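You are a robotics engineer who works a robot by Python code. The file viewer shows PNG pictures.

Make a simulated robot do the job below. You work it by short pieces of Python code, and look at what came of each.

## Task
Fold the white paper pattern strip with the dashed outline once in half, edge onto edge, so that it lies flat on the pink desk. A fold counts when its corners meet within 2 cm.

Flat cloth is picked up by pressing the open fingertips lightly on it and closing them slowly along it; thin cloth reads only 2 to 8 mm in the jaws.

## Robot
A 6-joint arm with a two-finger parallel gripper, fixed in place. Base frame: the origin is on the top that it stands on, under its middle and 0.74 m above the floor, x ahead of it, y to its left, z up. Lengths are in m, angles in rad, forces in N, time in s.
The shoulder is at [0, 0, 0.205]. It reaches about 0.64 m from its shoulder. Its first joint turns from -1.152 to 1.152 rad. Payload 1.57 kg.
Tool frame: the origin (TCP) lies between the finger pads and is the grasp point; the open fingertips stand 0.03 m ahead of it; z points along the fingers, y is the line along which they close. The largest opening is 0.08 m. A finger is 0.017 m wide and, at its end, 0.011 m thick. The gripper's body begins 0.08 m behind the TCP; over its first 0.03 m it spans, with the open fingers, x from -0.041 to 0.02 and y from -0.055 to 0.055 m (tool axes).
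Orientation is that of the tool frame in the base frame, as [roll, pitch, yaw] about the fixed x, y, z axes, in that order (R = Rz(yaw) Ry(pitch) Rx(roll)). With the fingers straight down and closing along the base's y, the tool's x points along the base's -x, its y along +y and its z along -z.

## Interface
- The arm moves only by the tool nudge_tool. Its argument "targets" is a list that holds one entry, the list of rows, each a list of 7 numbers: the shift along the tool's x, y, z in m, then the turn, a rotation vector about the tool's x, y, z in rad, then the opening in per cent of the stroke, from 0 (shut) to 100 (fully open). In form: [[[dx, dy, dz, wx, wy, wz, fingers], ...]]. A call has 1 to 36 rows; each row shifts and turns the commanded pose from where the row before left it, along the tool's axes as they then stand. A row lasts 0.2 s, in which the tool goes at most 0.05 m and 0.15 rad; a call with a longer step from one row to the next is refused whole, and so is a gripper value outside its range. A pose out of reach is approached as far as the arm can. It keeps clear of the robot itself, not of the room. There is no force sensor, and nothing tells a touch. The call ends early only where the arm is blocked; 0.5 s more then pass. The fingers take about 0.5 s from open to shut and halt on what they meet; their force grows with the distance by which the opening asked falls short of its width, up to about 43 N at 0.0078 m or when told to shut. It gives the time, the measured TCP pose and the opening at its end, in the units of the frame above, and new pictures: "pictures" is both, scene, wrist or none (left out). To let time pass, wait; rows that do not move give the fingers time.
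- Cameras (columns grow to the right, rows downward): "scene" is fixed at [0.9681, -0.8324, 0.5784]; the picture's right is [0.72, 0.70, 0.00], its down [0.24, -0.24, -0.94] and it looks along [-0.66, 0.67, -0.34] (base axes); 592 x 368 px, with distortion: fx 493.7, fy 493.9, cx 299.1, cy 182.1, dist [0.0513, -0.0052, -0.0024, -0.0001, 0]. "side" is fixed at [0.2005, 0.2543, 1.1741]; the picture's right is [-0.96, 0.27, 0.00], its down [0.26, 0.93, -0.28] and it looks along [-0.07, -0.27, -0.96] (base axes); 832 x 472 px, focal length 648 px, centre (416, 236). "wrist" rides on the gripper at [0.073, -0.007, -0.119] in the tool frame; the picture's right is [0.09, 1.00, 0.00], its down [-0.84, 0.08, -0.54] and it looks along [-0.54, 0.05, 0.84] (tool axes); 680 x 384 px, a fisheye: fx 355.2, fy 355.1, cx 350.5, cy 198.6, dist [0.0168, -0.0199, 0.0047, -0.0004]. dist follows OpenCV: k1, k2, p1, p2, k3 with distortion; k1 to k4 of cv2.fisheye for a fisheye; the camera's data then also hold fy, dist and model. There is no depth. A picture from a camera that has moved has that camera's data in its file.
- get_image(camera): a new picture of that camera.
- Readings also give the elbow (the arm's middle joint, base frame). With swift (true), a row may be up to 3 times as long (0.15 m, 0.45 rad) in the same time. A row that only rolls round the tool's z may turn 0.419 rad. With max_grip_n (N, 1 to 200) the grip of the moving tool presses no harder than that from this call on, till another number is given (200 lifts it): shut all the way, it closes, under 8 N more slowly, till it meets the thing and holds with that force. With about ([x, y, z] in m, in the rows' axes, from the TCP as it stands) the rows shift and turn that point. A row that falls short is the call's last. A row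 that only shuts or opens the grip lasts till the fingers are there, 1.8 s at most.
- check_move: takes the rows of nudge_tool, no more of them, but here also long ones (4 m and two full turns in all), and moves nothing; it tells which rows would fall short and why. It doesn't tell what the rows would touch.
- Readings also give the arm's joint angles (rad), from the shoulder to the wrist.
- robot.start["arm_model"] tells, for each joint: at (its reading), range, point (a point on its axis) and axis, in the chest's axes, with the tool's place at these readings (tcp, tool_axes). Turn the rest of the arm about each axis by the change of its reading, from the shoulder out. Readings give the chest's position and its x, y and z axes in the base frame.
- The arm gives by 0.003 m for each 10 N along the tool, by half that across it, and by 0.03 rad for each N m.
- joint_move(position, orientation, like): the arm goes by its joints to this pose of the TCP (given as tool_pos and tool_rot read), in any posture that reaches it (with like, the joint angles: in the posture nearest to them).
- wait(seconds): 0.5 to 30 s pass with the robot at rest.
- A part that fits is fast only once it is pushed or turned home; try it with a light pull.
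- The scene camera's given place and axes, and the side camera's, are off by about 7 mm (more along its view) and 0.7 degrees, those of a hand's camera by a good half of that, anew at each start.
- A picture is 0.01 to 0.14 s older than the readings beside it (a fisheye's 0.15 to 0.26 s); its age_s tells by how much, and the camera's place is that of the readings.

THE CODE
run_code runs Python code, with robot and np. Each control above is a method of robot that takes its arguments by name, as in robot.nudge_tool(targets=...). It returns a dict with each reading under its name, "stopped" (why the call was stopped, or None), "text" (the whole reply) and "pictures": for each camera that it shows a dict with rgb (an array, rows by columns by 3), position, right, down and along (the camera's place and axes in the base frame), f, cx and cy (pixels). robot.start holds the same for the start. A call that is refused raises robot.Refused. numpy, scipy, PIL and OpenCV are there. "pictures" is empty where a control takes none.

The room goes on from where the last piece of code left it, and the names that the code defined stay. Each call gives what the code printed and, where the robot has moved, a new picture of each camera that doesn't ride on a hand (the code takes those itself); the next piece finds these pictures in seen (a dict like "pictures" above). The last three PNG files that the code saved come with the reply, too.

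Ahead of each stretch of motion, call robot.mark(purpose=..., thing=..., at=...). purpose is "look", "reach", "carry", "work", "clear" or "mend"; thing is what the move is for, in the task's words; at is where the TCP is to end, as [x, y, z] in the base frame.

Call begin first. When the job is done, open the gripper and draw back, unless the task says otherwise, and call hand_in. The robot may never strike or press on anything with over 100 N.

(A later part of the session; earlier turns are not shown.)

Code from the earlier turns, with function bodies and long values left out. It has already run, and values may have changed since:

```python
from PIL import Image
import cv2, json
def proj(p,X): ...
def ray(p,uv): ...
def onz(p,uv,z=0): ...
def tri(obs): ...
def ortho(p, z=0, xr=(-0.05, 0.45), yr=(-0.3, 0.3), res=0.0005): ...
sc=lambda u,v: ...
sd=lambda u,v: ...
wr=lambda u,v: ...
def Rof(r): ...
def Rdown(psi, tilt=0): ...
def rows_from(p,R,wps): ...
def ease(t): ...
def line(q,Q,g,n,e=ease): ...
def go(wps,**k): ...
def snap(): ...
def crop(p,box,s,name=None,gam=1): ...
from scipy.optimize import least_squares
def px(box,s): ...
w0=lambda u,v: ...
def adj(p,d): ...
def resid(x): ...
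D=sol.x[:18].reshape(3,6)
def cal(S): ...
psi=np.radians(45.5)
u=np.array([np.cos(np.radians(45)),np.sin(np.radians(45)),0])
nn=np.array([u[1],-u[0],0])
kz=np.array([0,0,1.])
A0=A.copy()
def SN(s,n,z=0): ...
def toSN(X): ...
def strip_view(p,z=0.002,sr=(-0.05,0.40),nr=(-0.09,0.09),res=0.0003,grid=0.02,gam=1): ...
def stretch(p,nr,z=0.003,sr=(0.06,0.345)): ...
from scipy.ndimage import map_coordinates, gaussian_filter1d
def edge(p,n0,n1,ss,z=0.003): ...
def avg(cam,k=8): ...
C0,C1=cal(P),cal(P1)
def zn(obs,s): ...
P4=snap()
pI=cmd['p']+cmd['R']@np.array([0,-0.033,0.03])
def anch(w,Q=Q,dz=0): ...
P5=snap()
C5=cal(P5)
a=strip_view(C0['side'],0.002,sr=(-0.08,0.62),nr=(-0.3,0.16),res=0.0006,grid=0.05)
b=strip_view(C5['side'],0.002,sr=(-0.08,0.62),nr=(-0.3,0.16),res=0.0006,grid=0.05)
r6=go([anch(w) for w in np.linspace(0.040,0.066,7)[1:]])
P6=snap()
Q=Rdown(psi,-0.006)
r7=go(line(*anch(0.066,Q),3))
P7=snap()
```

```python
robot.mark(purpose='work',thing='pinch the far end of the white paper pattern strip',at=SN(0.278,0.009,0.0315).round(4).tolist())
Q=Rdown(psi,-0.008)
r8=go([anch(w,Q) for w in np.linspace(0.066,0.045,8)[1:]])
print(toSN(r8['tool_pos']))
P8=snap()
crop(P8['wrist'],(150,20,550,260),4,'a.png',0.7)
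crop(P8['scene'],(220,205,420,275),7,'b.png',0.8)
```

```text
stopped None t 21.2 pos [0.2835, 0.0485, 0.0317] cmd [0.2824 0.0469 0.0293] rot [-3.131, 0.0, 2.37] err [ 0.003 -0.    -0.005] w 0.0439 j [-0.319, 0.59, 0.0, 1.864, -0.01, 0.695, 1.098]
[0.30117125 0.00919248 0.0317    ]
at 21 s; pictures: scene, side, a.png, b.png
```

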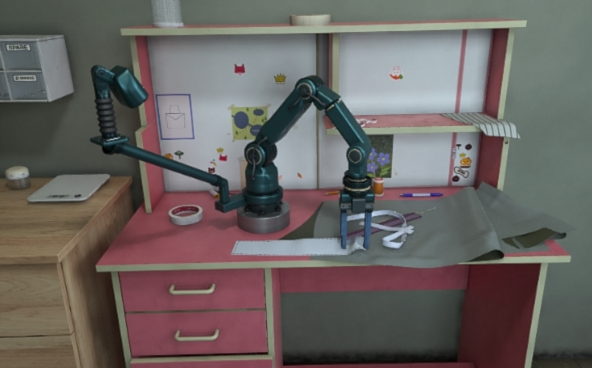

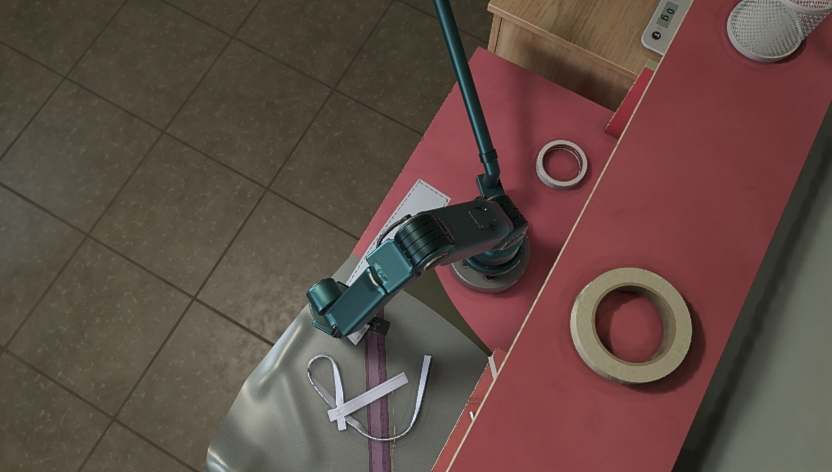

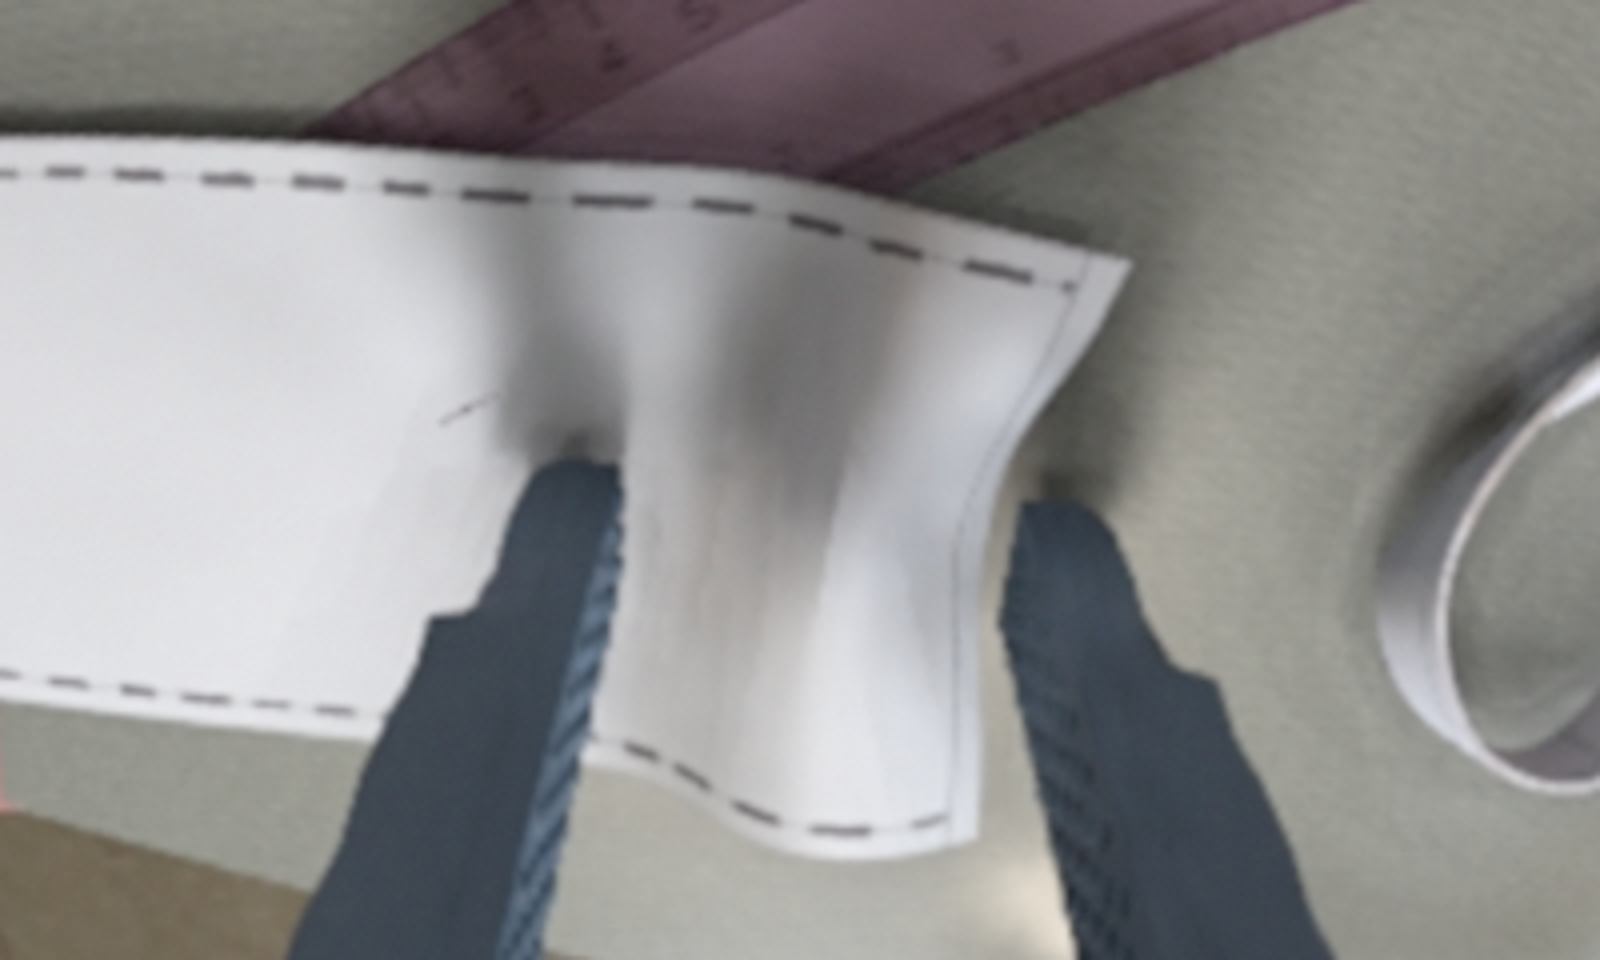

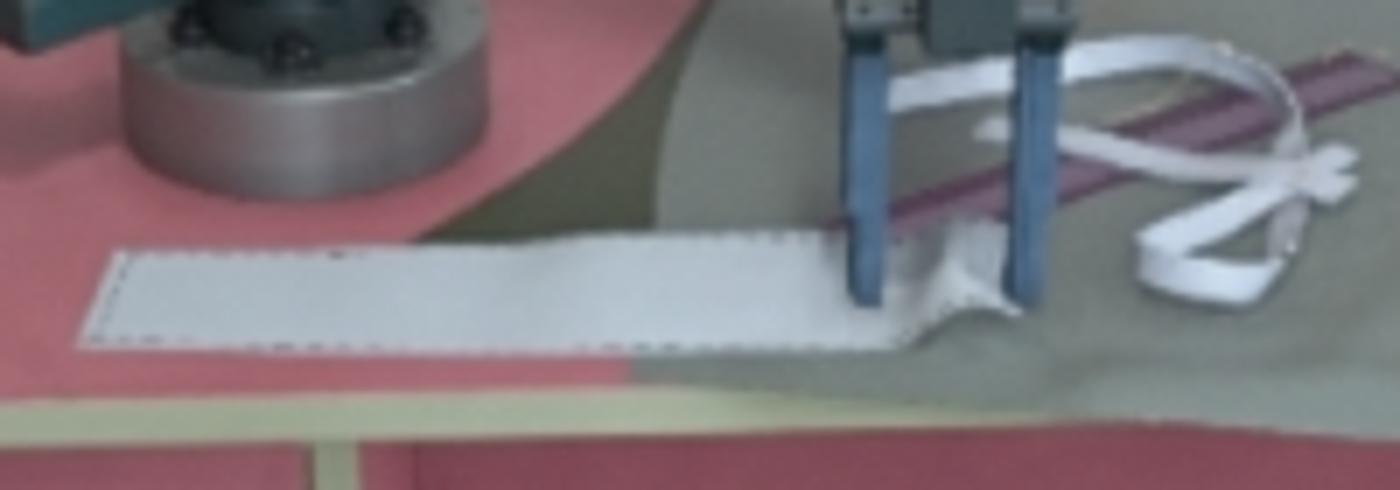

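```python
r9=go([anch(w,Q) for w in np.linspace(0.045,0.0,12)[1:]]+[anch(0,Q)])
print(toSN(r9['tool_pos']))
P9=snap()
crop(P9['wrist'],(150,20,550,260),4,'a.png',0.7)
crop(P9['scene'],(220,205,420,275),7,'b.png',0.8)
```

```text
stopped None t 23.7 pos [0.2682, 0.034, 0.0311] cmd [0.2667 0.0308 0.0295] rot [-3.14, 0.003, 2.367] err [-0.006 -0.003 -0.002] w 0.0015 j [-0.281, 0.531, 0.0, 1.984, -0.005, 0.627, 1.059]
[0.28009947 0.00862679 0.0311    ]
at 24 s; pictures: scene, side, a.png, b.png
```

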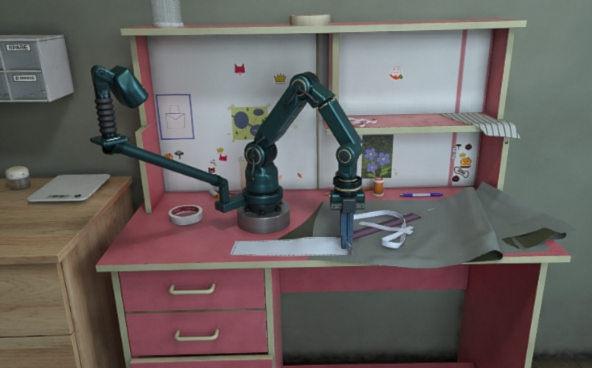

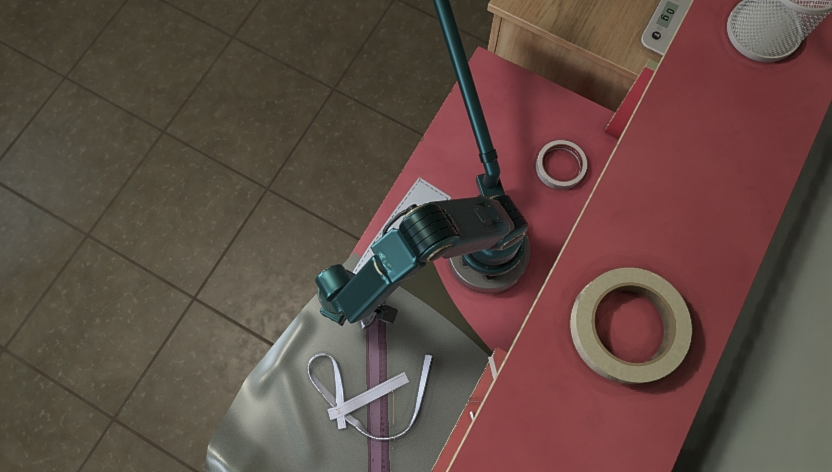

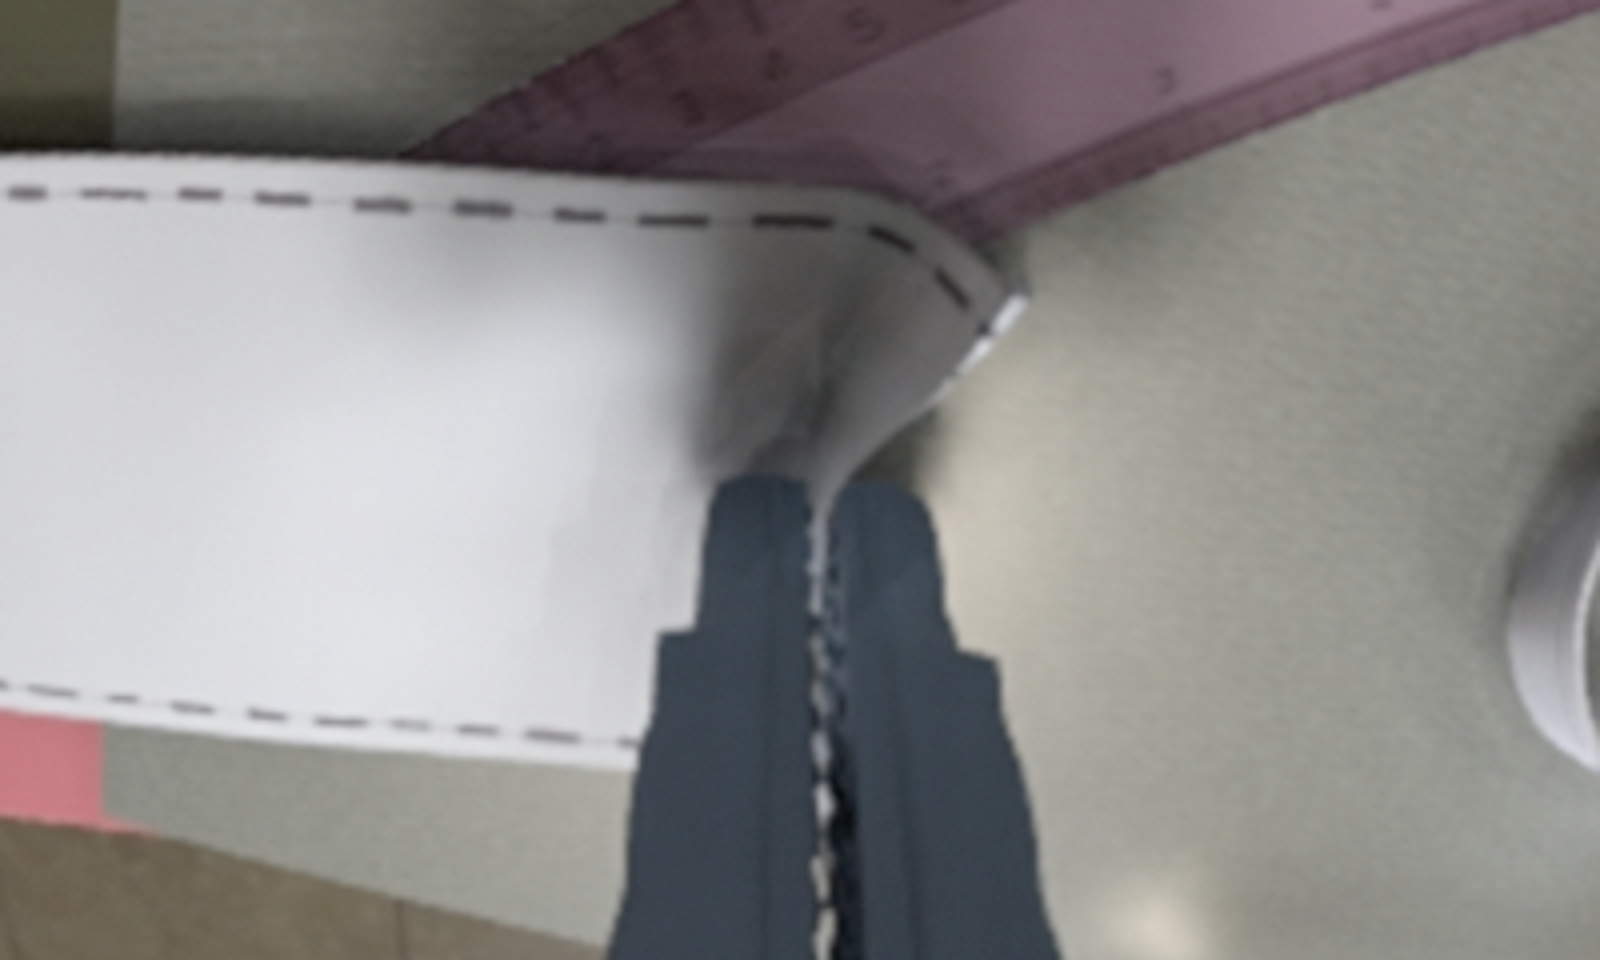

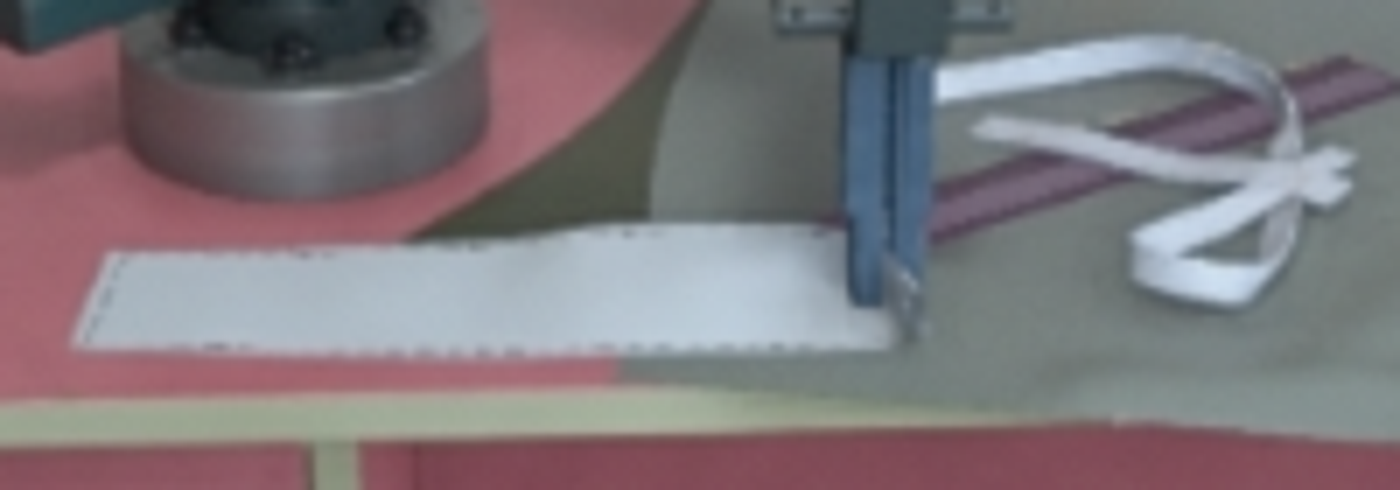

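```python
def tipw(s,n,z,tilt=0,ps=None,g=0):
    Q=Rdown(psi if ps is None else ps,tilt);return (SN(s,n,z)-0.03*Q[:,2],Q,g)
robot.mark(purpose='work',thing='fold the white paper pattern strip',at=SN(0.06,0.003,0.04).round(4).tolist())
wps=[]
for t in np.arange(1,13)/12:
    a=np.radians(85)*ease(t)
    wps.append(tipw(0.165+0.1125*np.cos(a),0.0095-0.003*ease(t),-0.0005+0.108*np.sin(a),-0.008*(1-t)))
r10=go(wps)
print(toSN(r10['tool_pos']))
P10=snap()
crop(P10['wrist'],(0,0,680,384),2,'a.png',0.8)
crop(P10['scene'],(220,170,420,275),7,'b.png',0.8)
```

```text
stopped None t 26.6 pos [0.1923, -0.0367, 0.1378] cmd [ 0.1922 -0.039   0.1371] rot [-3.14, 0.002, 2.367] err [ 0.002 -0.002 -0.002] w 0.0015 j [-0.023, -0.042, 0.0, 2.168, -0.002, 1.016, 0.799]
[0.17643762 0.00494984 0.1378    ]
at 27 s; pictures: scene, side, a.png, b.png
```

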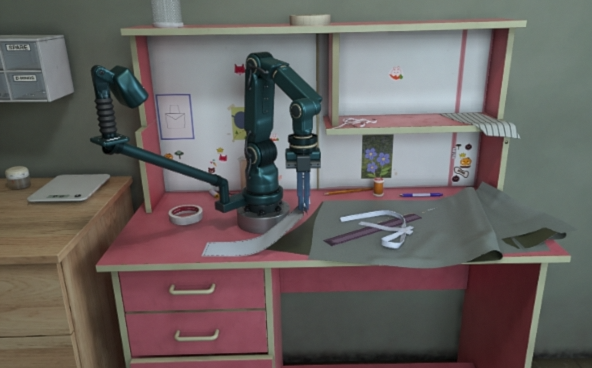

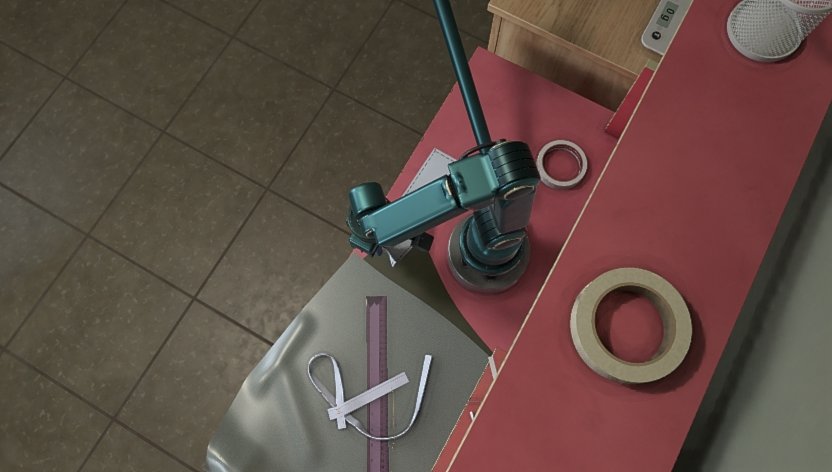

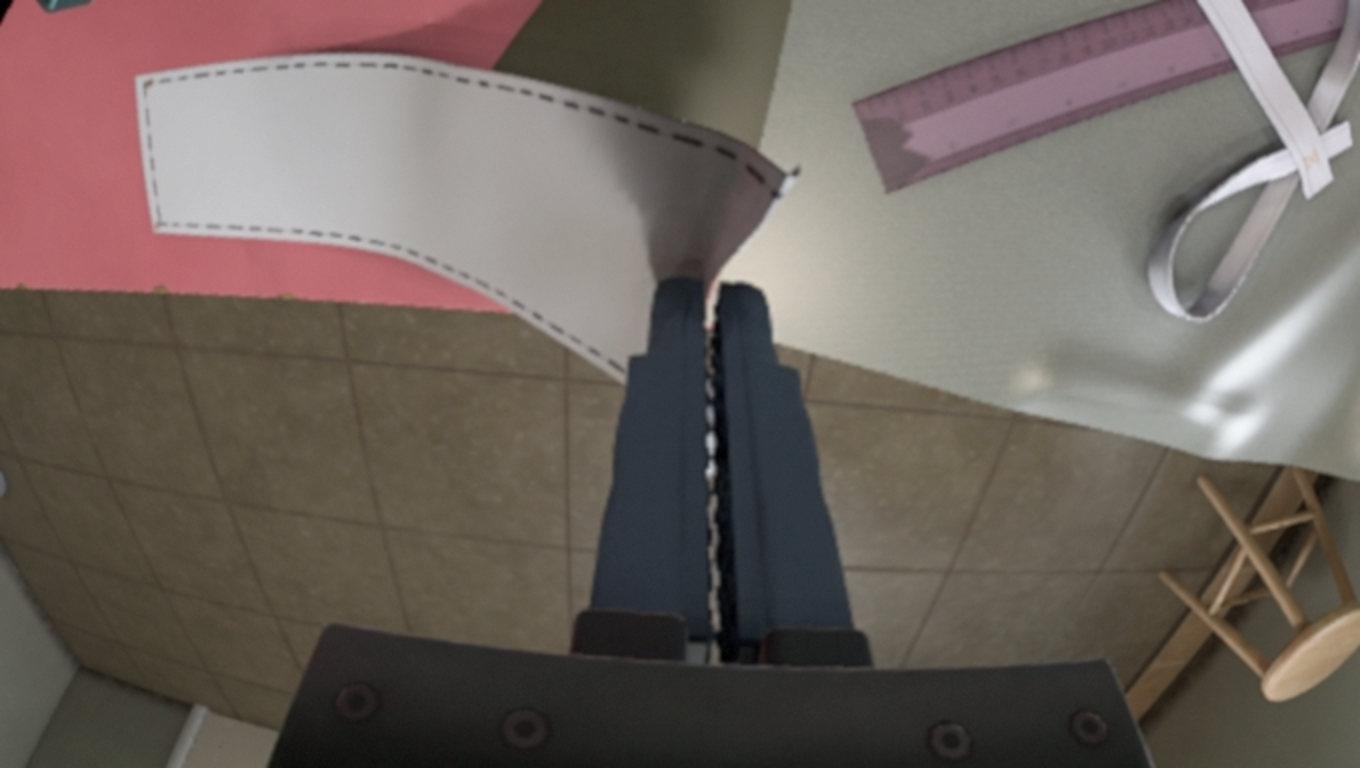

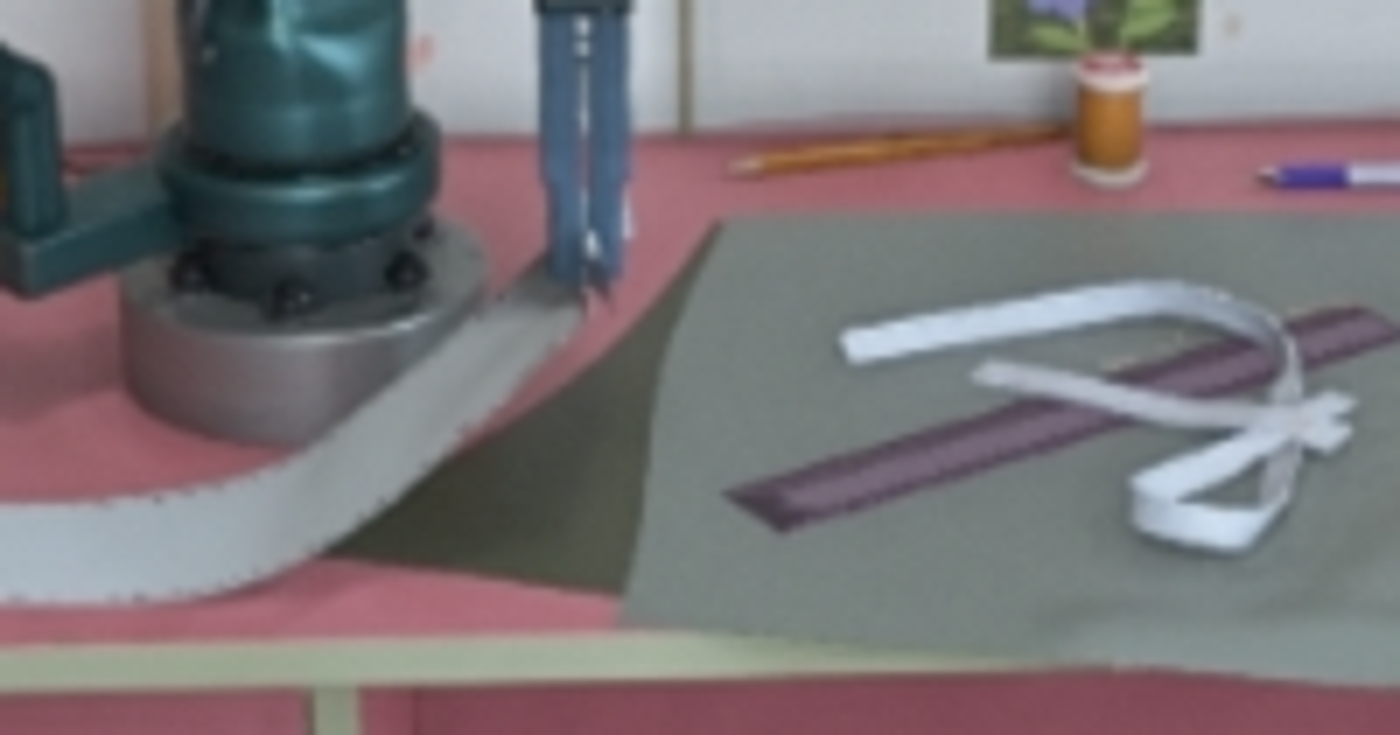

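```python
C10=cal(P10)
def side_view(p,n,sr=(-0.15,0.35),zr=(-0.02,0.2),res=0.0004,grid=0.02,gam=0.8):
    ss=np.arange(sr[0],sr[1],res);zs=np.arange(zr[1],zr[0],-res)
    ZZ,SS=np.meshgrid(zs,ss,indexing='ij')
    uv=proj(p,A0+SS.reshape(-1,1)*u+n*nn+ZZ.reshape(-1,1)*kz).astype(np.float32)
    im=cv2.remap(p['rgb'],uv[:,0].reshape(SS.shape),uv[:,1].reshape(SS.shape),cv2.INTER_CUBIC)
    im=np.ascontiguousarray(np.clip((im/255.)**gam*255,0,255).astype(np.uint8))
    for s in np.arange(np.ceil(sr[0]/grid)*grid,sr[1],grid):
        c=min(int((s-sr[0])/res),im.shape[1]-1);im[::8,c]=(255,255,0);cv2.putText(im,'%d'%round(s*1000),(c+2,12),0,0.4,(255,255,0),1)
    for z in np.arange(np.ceil(zr[0]/grid)*grid,zr[1],grid):
        r=min(int((zr[1]-z)/res),im.shape[0]-1);im[r,::8]=(255,255,0);cv2.putText(im,'%d'%round(z*1000),(2,r-2),0,0.4,(255,255,0),1)
    return im
S10=adj(avg('scene'),D[0])
Image.fromarray(np.vstack([side_view(S10,0.038),side_view(S10,-0.038)])).save('a.png')
Image.fromarray(np.vstack([strip_view(C10['wrist'],0.001,sr=(-0.15,0.3)),strip_view(C10['side'],0.001,sr=(-0.15,0.3))])).save('b.png')
crop(P10['wrist'],(250,30,450,210),6,'c.png',0.6)
```

```text
at 27 s; pictures: a.png, b.png, c.png
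```

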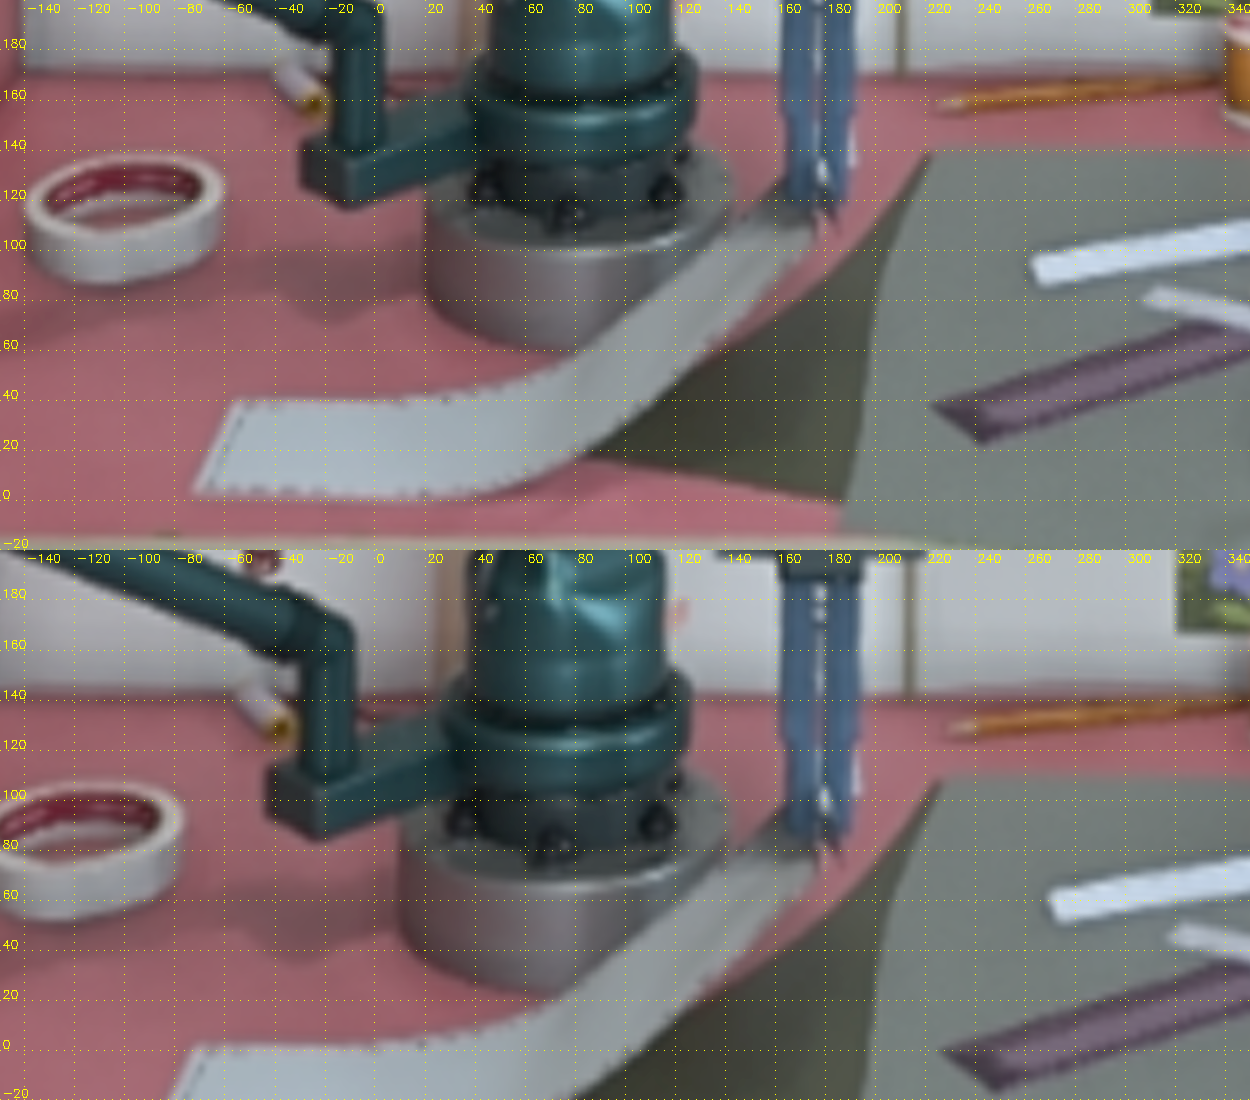

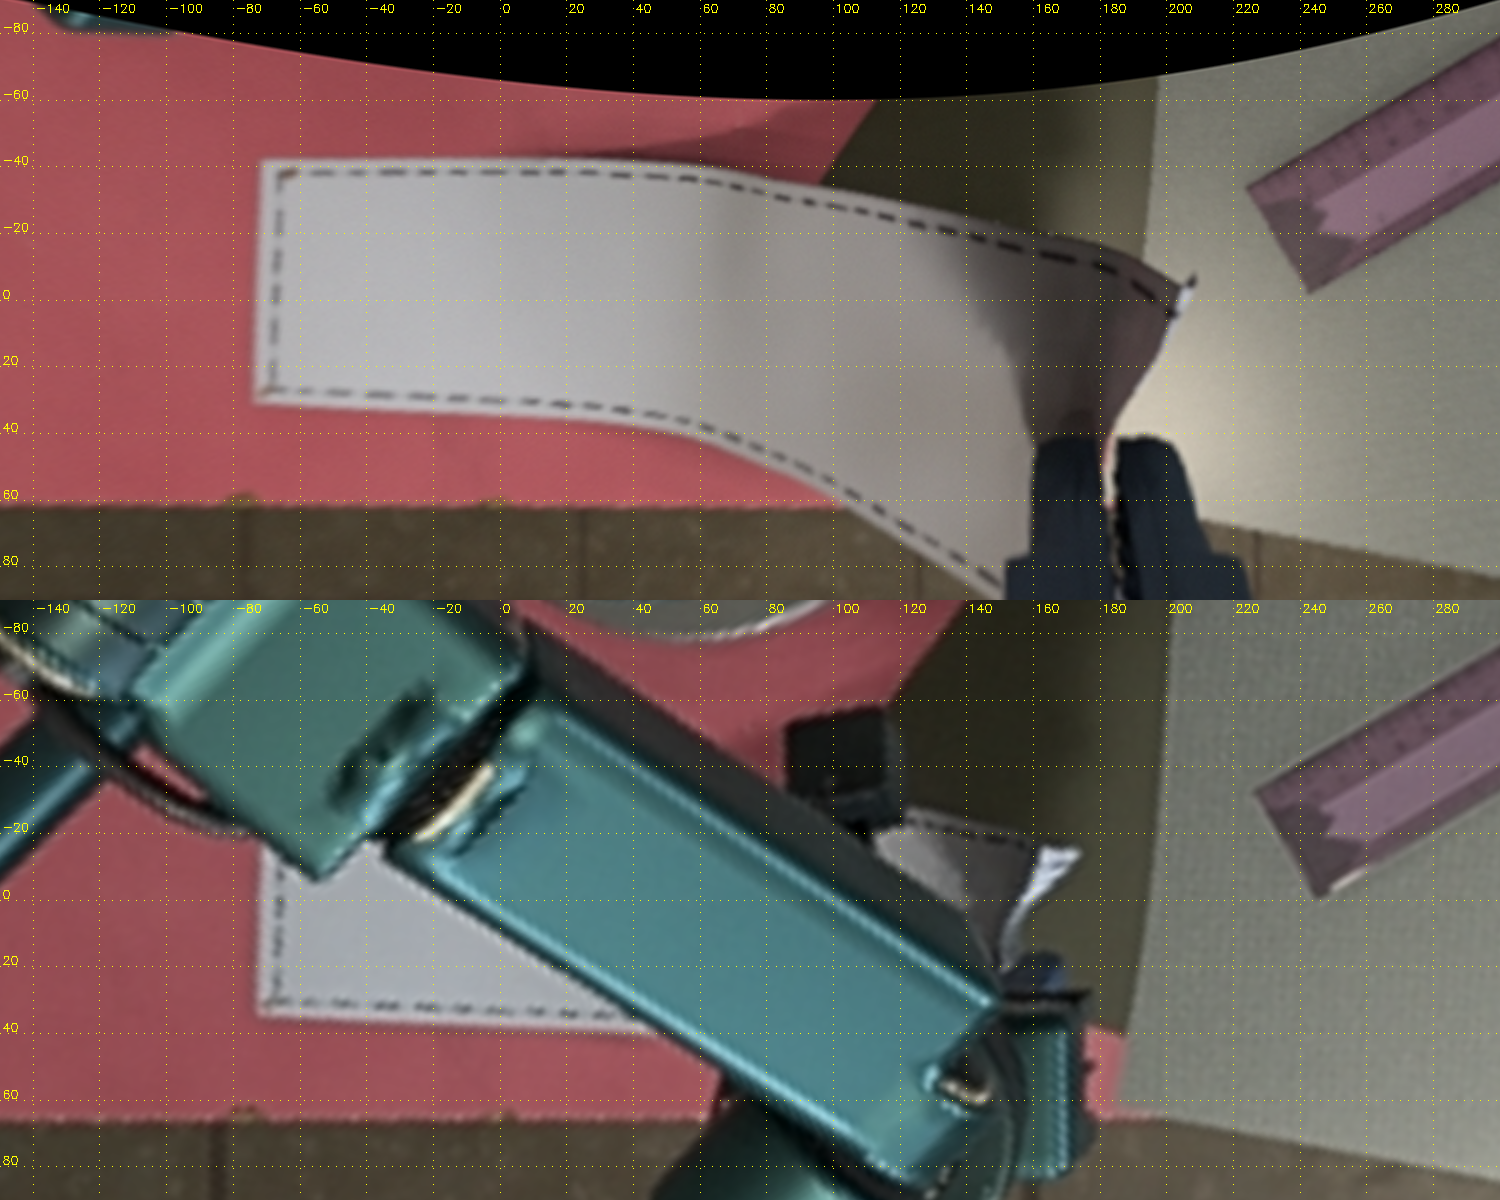

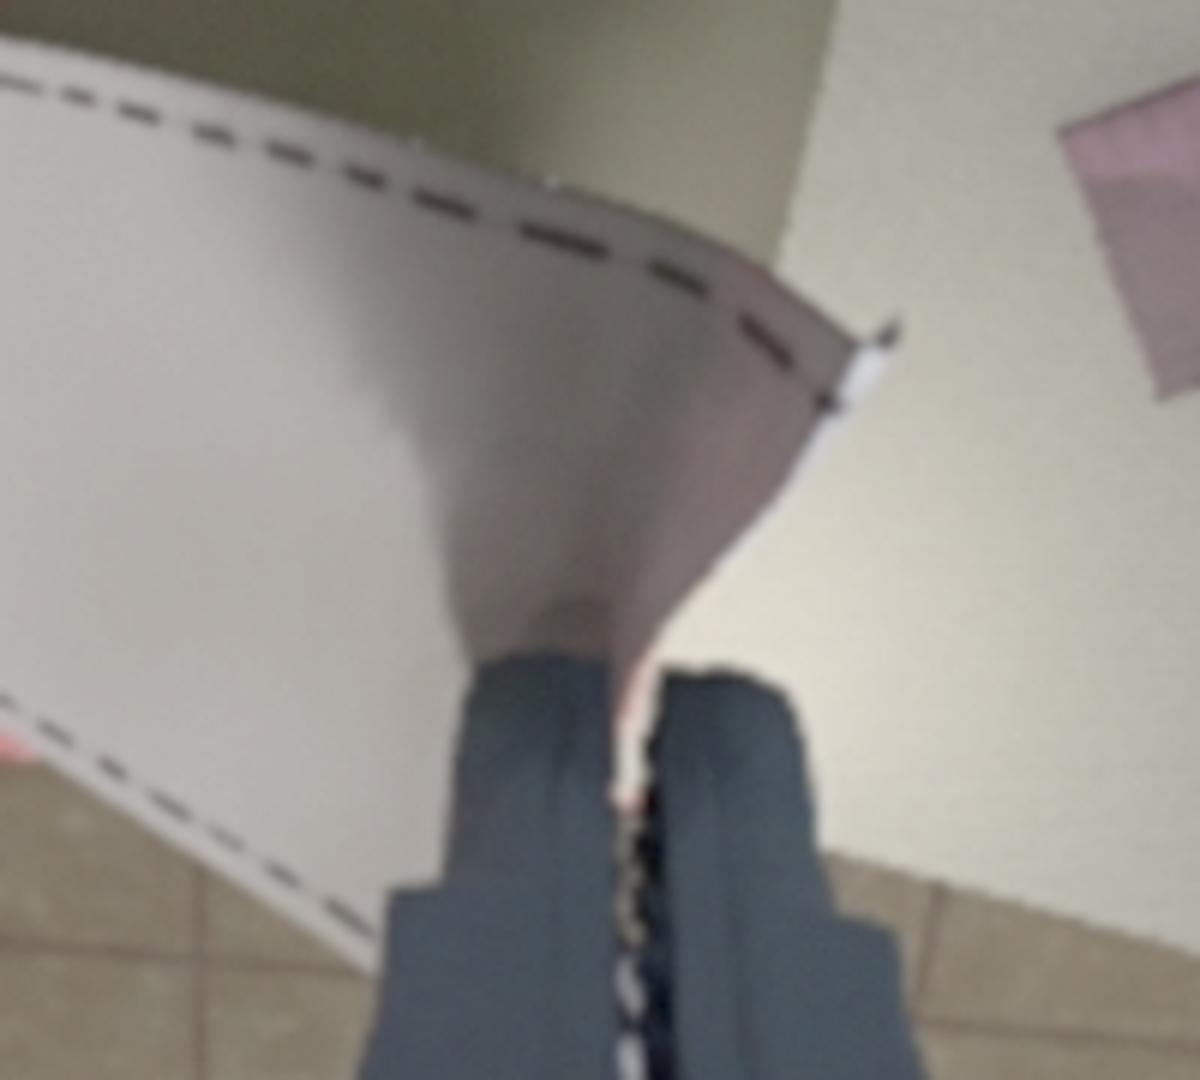

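```python
W10=adj(avg('wrist'),D[2])
def onn(p,uv,nf):
    c=toSN(p['position']);d=ray(p,uv);d=np.array([d@u,d@nn,d[2]]);n=nf(0.05)
    for _ in range(5):
        X=c+d*(n-c[1])/d[1];n=nf(X[0])
    return X
# outer edge in the wrist picture: transition white -> pink/brown, by column
g=W10['rgb'].astype(float)
out=[]
for x in range(82,310,6):
    col=g[95:200,x,2];col=gaussian_filter1d(col,0.7);d=-np.gradient(col)
    i=np.argmax(d);w=np.clip(d[max(i-2,0):i+3],0,None)**2;y=95+(np.arange(max(i-2,0),max(i-2,0)+len(w))*w).sum()/w.sum()
    out.append((x,y))
nf=lambda s: np.interp(s,[-0.073,0.085,0.175],[0.0312,0.0405,0.0405])
prof=np.array([onn(W10,uv,nf) for uv in out])
print((prof[:,[0,2]]*1000).round(1).tolist())
g=S10['rgb'].astype(float);o2=[]
for x in range(204,300,3):
    X=[]
    ys=np.arange(205,260);col=g[205:260,x,2]-0.0*g[205:260,x,0]
    e=np.interp(x,[204,240,255,267,285,300],[256,256,253,248,232,217]);lo=int(e-4)-205
    d=-np.gradient(col)[lo:lo+9];i=np.argmax(d);a=max(i-1,0);w=np.clip(d[a:i+2],0,None);y=205+lo+(np.arange(a,a+len(w))*w).sum()/w.sum()
    o2.append(onn(S10,(x,y),lambda s:nf(s)+0.003))
print((np.array(o2)[:,[0,2]]*1000).round(1).tolist())
import importlib
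for m in ['numba','mujoco','torch','jax']:
    print(m,importlib.util.find_spec(m) is not None)
```

```text
[[-67.2, 0.3], [-59.4, 0.5], [-52.0, 0.4], [-45.0, 0.0], [-38.1, -0.2], [-31.5, -0.6], [-24.7, -0.6], [-18.0, -0.6], [-11.7, -0.8], [-5.4, -1.0], [0.5, -1.6], [6.7, -1.5], [12.7, -1.4], [18.8, -1.1], [24.6, -1.1], [30.4, -0.9], [36.6, 0.3], [42.5, 1.3], [48.5, 2.5], [54.4, 4.0], [60.5, 6.2], [66.8, 9.3], [73.2, 13.3], [79.2, 16.6], [92.5, 43.4], [91.1, 24.3], [101.3, 44.0], [105.3, 43.1], [109.3, 42.1], [113.8, 43.1], [118.8, 47.2], [123.9, 52.2], [128.7, 56.7], [133.4, 61.1], [137.8, 65.1], [142.1, 69.3], [146.3, 73.4], [150.3, 77.5]]
[[-67.1, 0.1], [-59.5, 2.6], [-52.3, 0.7], [-44.8, 2.9], [-37.5, 3.1], [-30.3, 0.8], [-22.8, 2.9], [-15.7, 0.8], [-8.3, 0.8], [-1.0, 0.9], [6.3, 0.9], [13.6, 1.1], [21.1, 3.8], [28.4, 3.3], [35.7, 3.8], [43.1, 5.8], [50.5, 7.5], [57.9, 9.8], [65.3, 12.3], [72.8, 16.9], [80.3, 22.3], [87.7, 25.5], [95.0, 30.2], [102.5, 35.5], [109.8, 40.8], [117.3, 48.3], [124.6, 54.2], [132.0, 60.8], [139.3, 66.5], [146.6, 74.5], [153.9, 82.2], [161.2, 91.7]]
numba False
mujoco True
torch False
jax False
at 27 s; pictures: none, as the robot has not moved
```

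```python
d1=np.array([p for p in (prof[:,[0,2]]*1000) if not(92<p[0]<112)]);d1[:,1]+=1.2*(d1[:,0]>-20)
d2=np.array(o2)[:,[0,2]]*1000;d2[:,1]-=1.8
dat=np.vstack([d1[d1[:,0]>-10],d2[d2[:,0]>-10]])
def shoot(Lb,s0,R,H):
    x,z,th,M=s0,0,0,0;pts=[(-100,0),(s0,0)];Ms=[];ds=1.
    for i in range(260):
        V=R-i*ds # upward force on the lower piece, per weight/length
        M+=(V*np.cos(th)-H*np.sin(th))*ds  # H>0: compression
        th+=M/Lb**3*ds;x+=np.cos(th)*ds;z+=np.sin(th)*ds;pts.append((x,z));Ms.append((x,M,th))
        if x>175:break
    return np.array(pts),np.array(Ms)
for mu in (-0.8,-0.4,0,0.4,0.8):
  for Lb in (35,45,55,65,75,90):
    def f(q):
        P_,_=shoot(Lb,q[0],q[1],mu*(q[0]+73+q[1]))
        d=np.linalg.norm(dat[:,None]-P_[None],axis=2).min(1)
        return np.where(dat[:,0]<q[0],np.abs(dat[:,1]),d)
    best=min((least_squares(f,[s0,R],diff_step=1e-3,max_nfev=30) for s0,R in((10,60),(0,110))),key=lambda s:s.cost)
    _,Ms=shoot(Lb,*best.x,mu*(best.x[0]+73+best.x[1]))
    print(mu,Lb,best.x.round(1),'rms %.2f'%np.sqrt(2*best.cost/len(dat)),'Mend %.0f th %.0f'%(Ms[-1,1],np.degrees(Ms[-1,2])))
```

```text
-0.8 35 [23.4 20.3] rms 7.93 Mend 3286 th -14
-0.8 45 [11.4 30.3] rms 4.22 Mend -2955 th 367
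-0.8 55 [-7.7 40. ] rms 1.11 Mend -2646 th 30
-0.8 65 [-16.6  49.9] rms 1.45 Mend -1450 th 45
-0.8 75 [-23.5  60.3] rms 1.85 Mend 781 th 60
-0.8 90 [-31.7  77.8] rms 2.30 Mend 5809 th 77
-0.4 35 [26.  26.4] rms 4.74 Mend -2848 th 160
-0.4 45 [25.7 38. ] rms 5.80 Mend -4677 th 347
-0.4 55 [-0.3 46.3] rms 1.16 Mend -4578 th 9
-0.4 65 [-9.6 56.5] rms 1.07 Mend -3507 th 31
-0.4 75 [-17.7  67.3] rms 1.43 Mend -2017 th 45
-0.4 90 [-27.5  85.3] rms 1.97 Mend 1264 th 61
0 35 [34.9 39.6] rms 4.60 Mend -1 th 13
0 45 [55.  61.9] rms 9.72 Mend -4772 th 343
0 55 [ 9.6 57.3] rms 2.04 Mend -5844 th -10
0 65 [-1.3 67.2] rms 1.15 Mend -5253 th 17
0 75 [-10.6  77.9] rms 1.07 Mend -4339 th 33
0 90 [-21.7  96.3] rms 1.58 Mend -2008 th 49
0.4 35 [ 56.4 189.9] rms 6.35 Mend -2301 th -49
0.4 45 [41.8 81.2] rms 6.17 Mend 2314 th -21
0.4 55 [22.8 80.7] rms 3.58 Mend -6166 th -34
0.4 65 [ 8.5 86.2] rms 1.98 Mend -6758 th -0
0.4 75 [-2.3 95.1] rms 1.14 Mend -6508 th 19
0.4 90 [-14.6 112.8] rms 1.19 Mend -5126 th 38
0.8 35 [ 50.8 255.4] rms 6.38 Mend 2539 th 23
0.8 45 [ 54.7 171.3] rms 12.63 Mend 2624 th 1
0.8 55 [ 39.4 149.9] rms 6.60 Mend -1505 th -43
0.8 65 [ 21.6 129.3] rms 3.66 Mend -6564 th -20
0.8 75 [  7.5 126.8] rms 2.04 Mend -8136 th 3
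0.8 90 [ -5.4 141.2] rms 1.05 Mend -8220 th 26
at 27 s; pictures: none, as the robot has not moved
```

```python
robot.mark(purpose='carry',thing='lay the white paper pattern strip with its middle on the bare desk',at=SN(0.149,0.007,0.038).round(4).tolist())
wps=line(*tipw(0.149,0.0065,0.008),10)
r11=go(wps)
P11=snap()
robot.mark(purpose='clear',thing='white paper pattern strip',at=SN(0.12,0.004,0.09).round(4).tolist())
wps=[tipw(0.149+ds,0.0065+dn,z,g=g) for ds,dn,z,g in [(0.003,0,0.008,12),(0.009,0,0.010,30),(0.014,0,0.018,50),(0.014,0,0.032,65),(0.008,-0.001,0.046,70),(-0.006,-0.002,0.056,70),(-0.022,-0.003,0.06,70),(-0.029,-0.003,0.06,70)]]
r12=go(wps)
P12=snap()
crop(P11['wrist'],(0,0,680,384),2,'c.png',0.8)
crop(P12['wrist'],(0,0,680,384),2,'a.png',0.8)
Image.fromarray(np.vstack([np.array(crop(S['scene'],(160,195,360,270),7,gam=0.8)) for S in (P11,P12)])).save('b.png')
```

```text
stopped None t 29.0 pos [0.1742, -0.0548, 0.037] cmd [ 0.174  -0.0572  0.038 ] rot [-3.139, 0.002, 2.367] err [ 0.003 -0.002 -0.002] w 0.0015 j [0.079, 0.248, 0.0, 2.478, -0.007, 0.417, 0.702]
stopped None t 31.2 pos [0.1505, -0.073, 0.0895] cmd [ 0.1514 -0.0756  0.09  ] rot [3.141, 0.002, 2.367] err [-0.001 -0.002 -0.002] w 0.0556 j [0.209, -0.031, 0.0, 2.445, 0.0, 0.726, 0.564]
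at 32 s; pictures: scene, side, c.png, a.png, b.png
```

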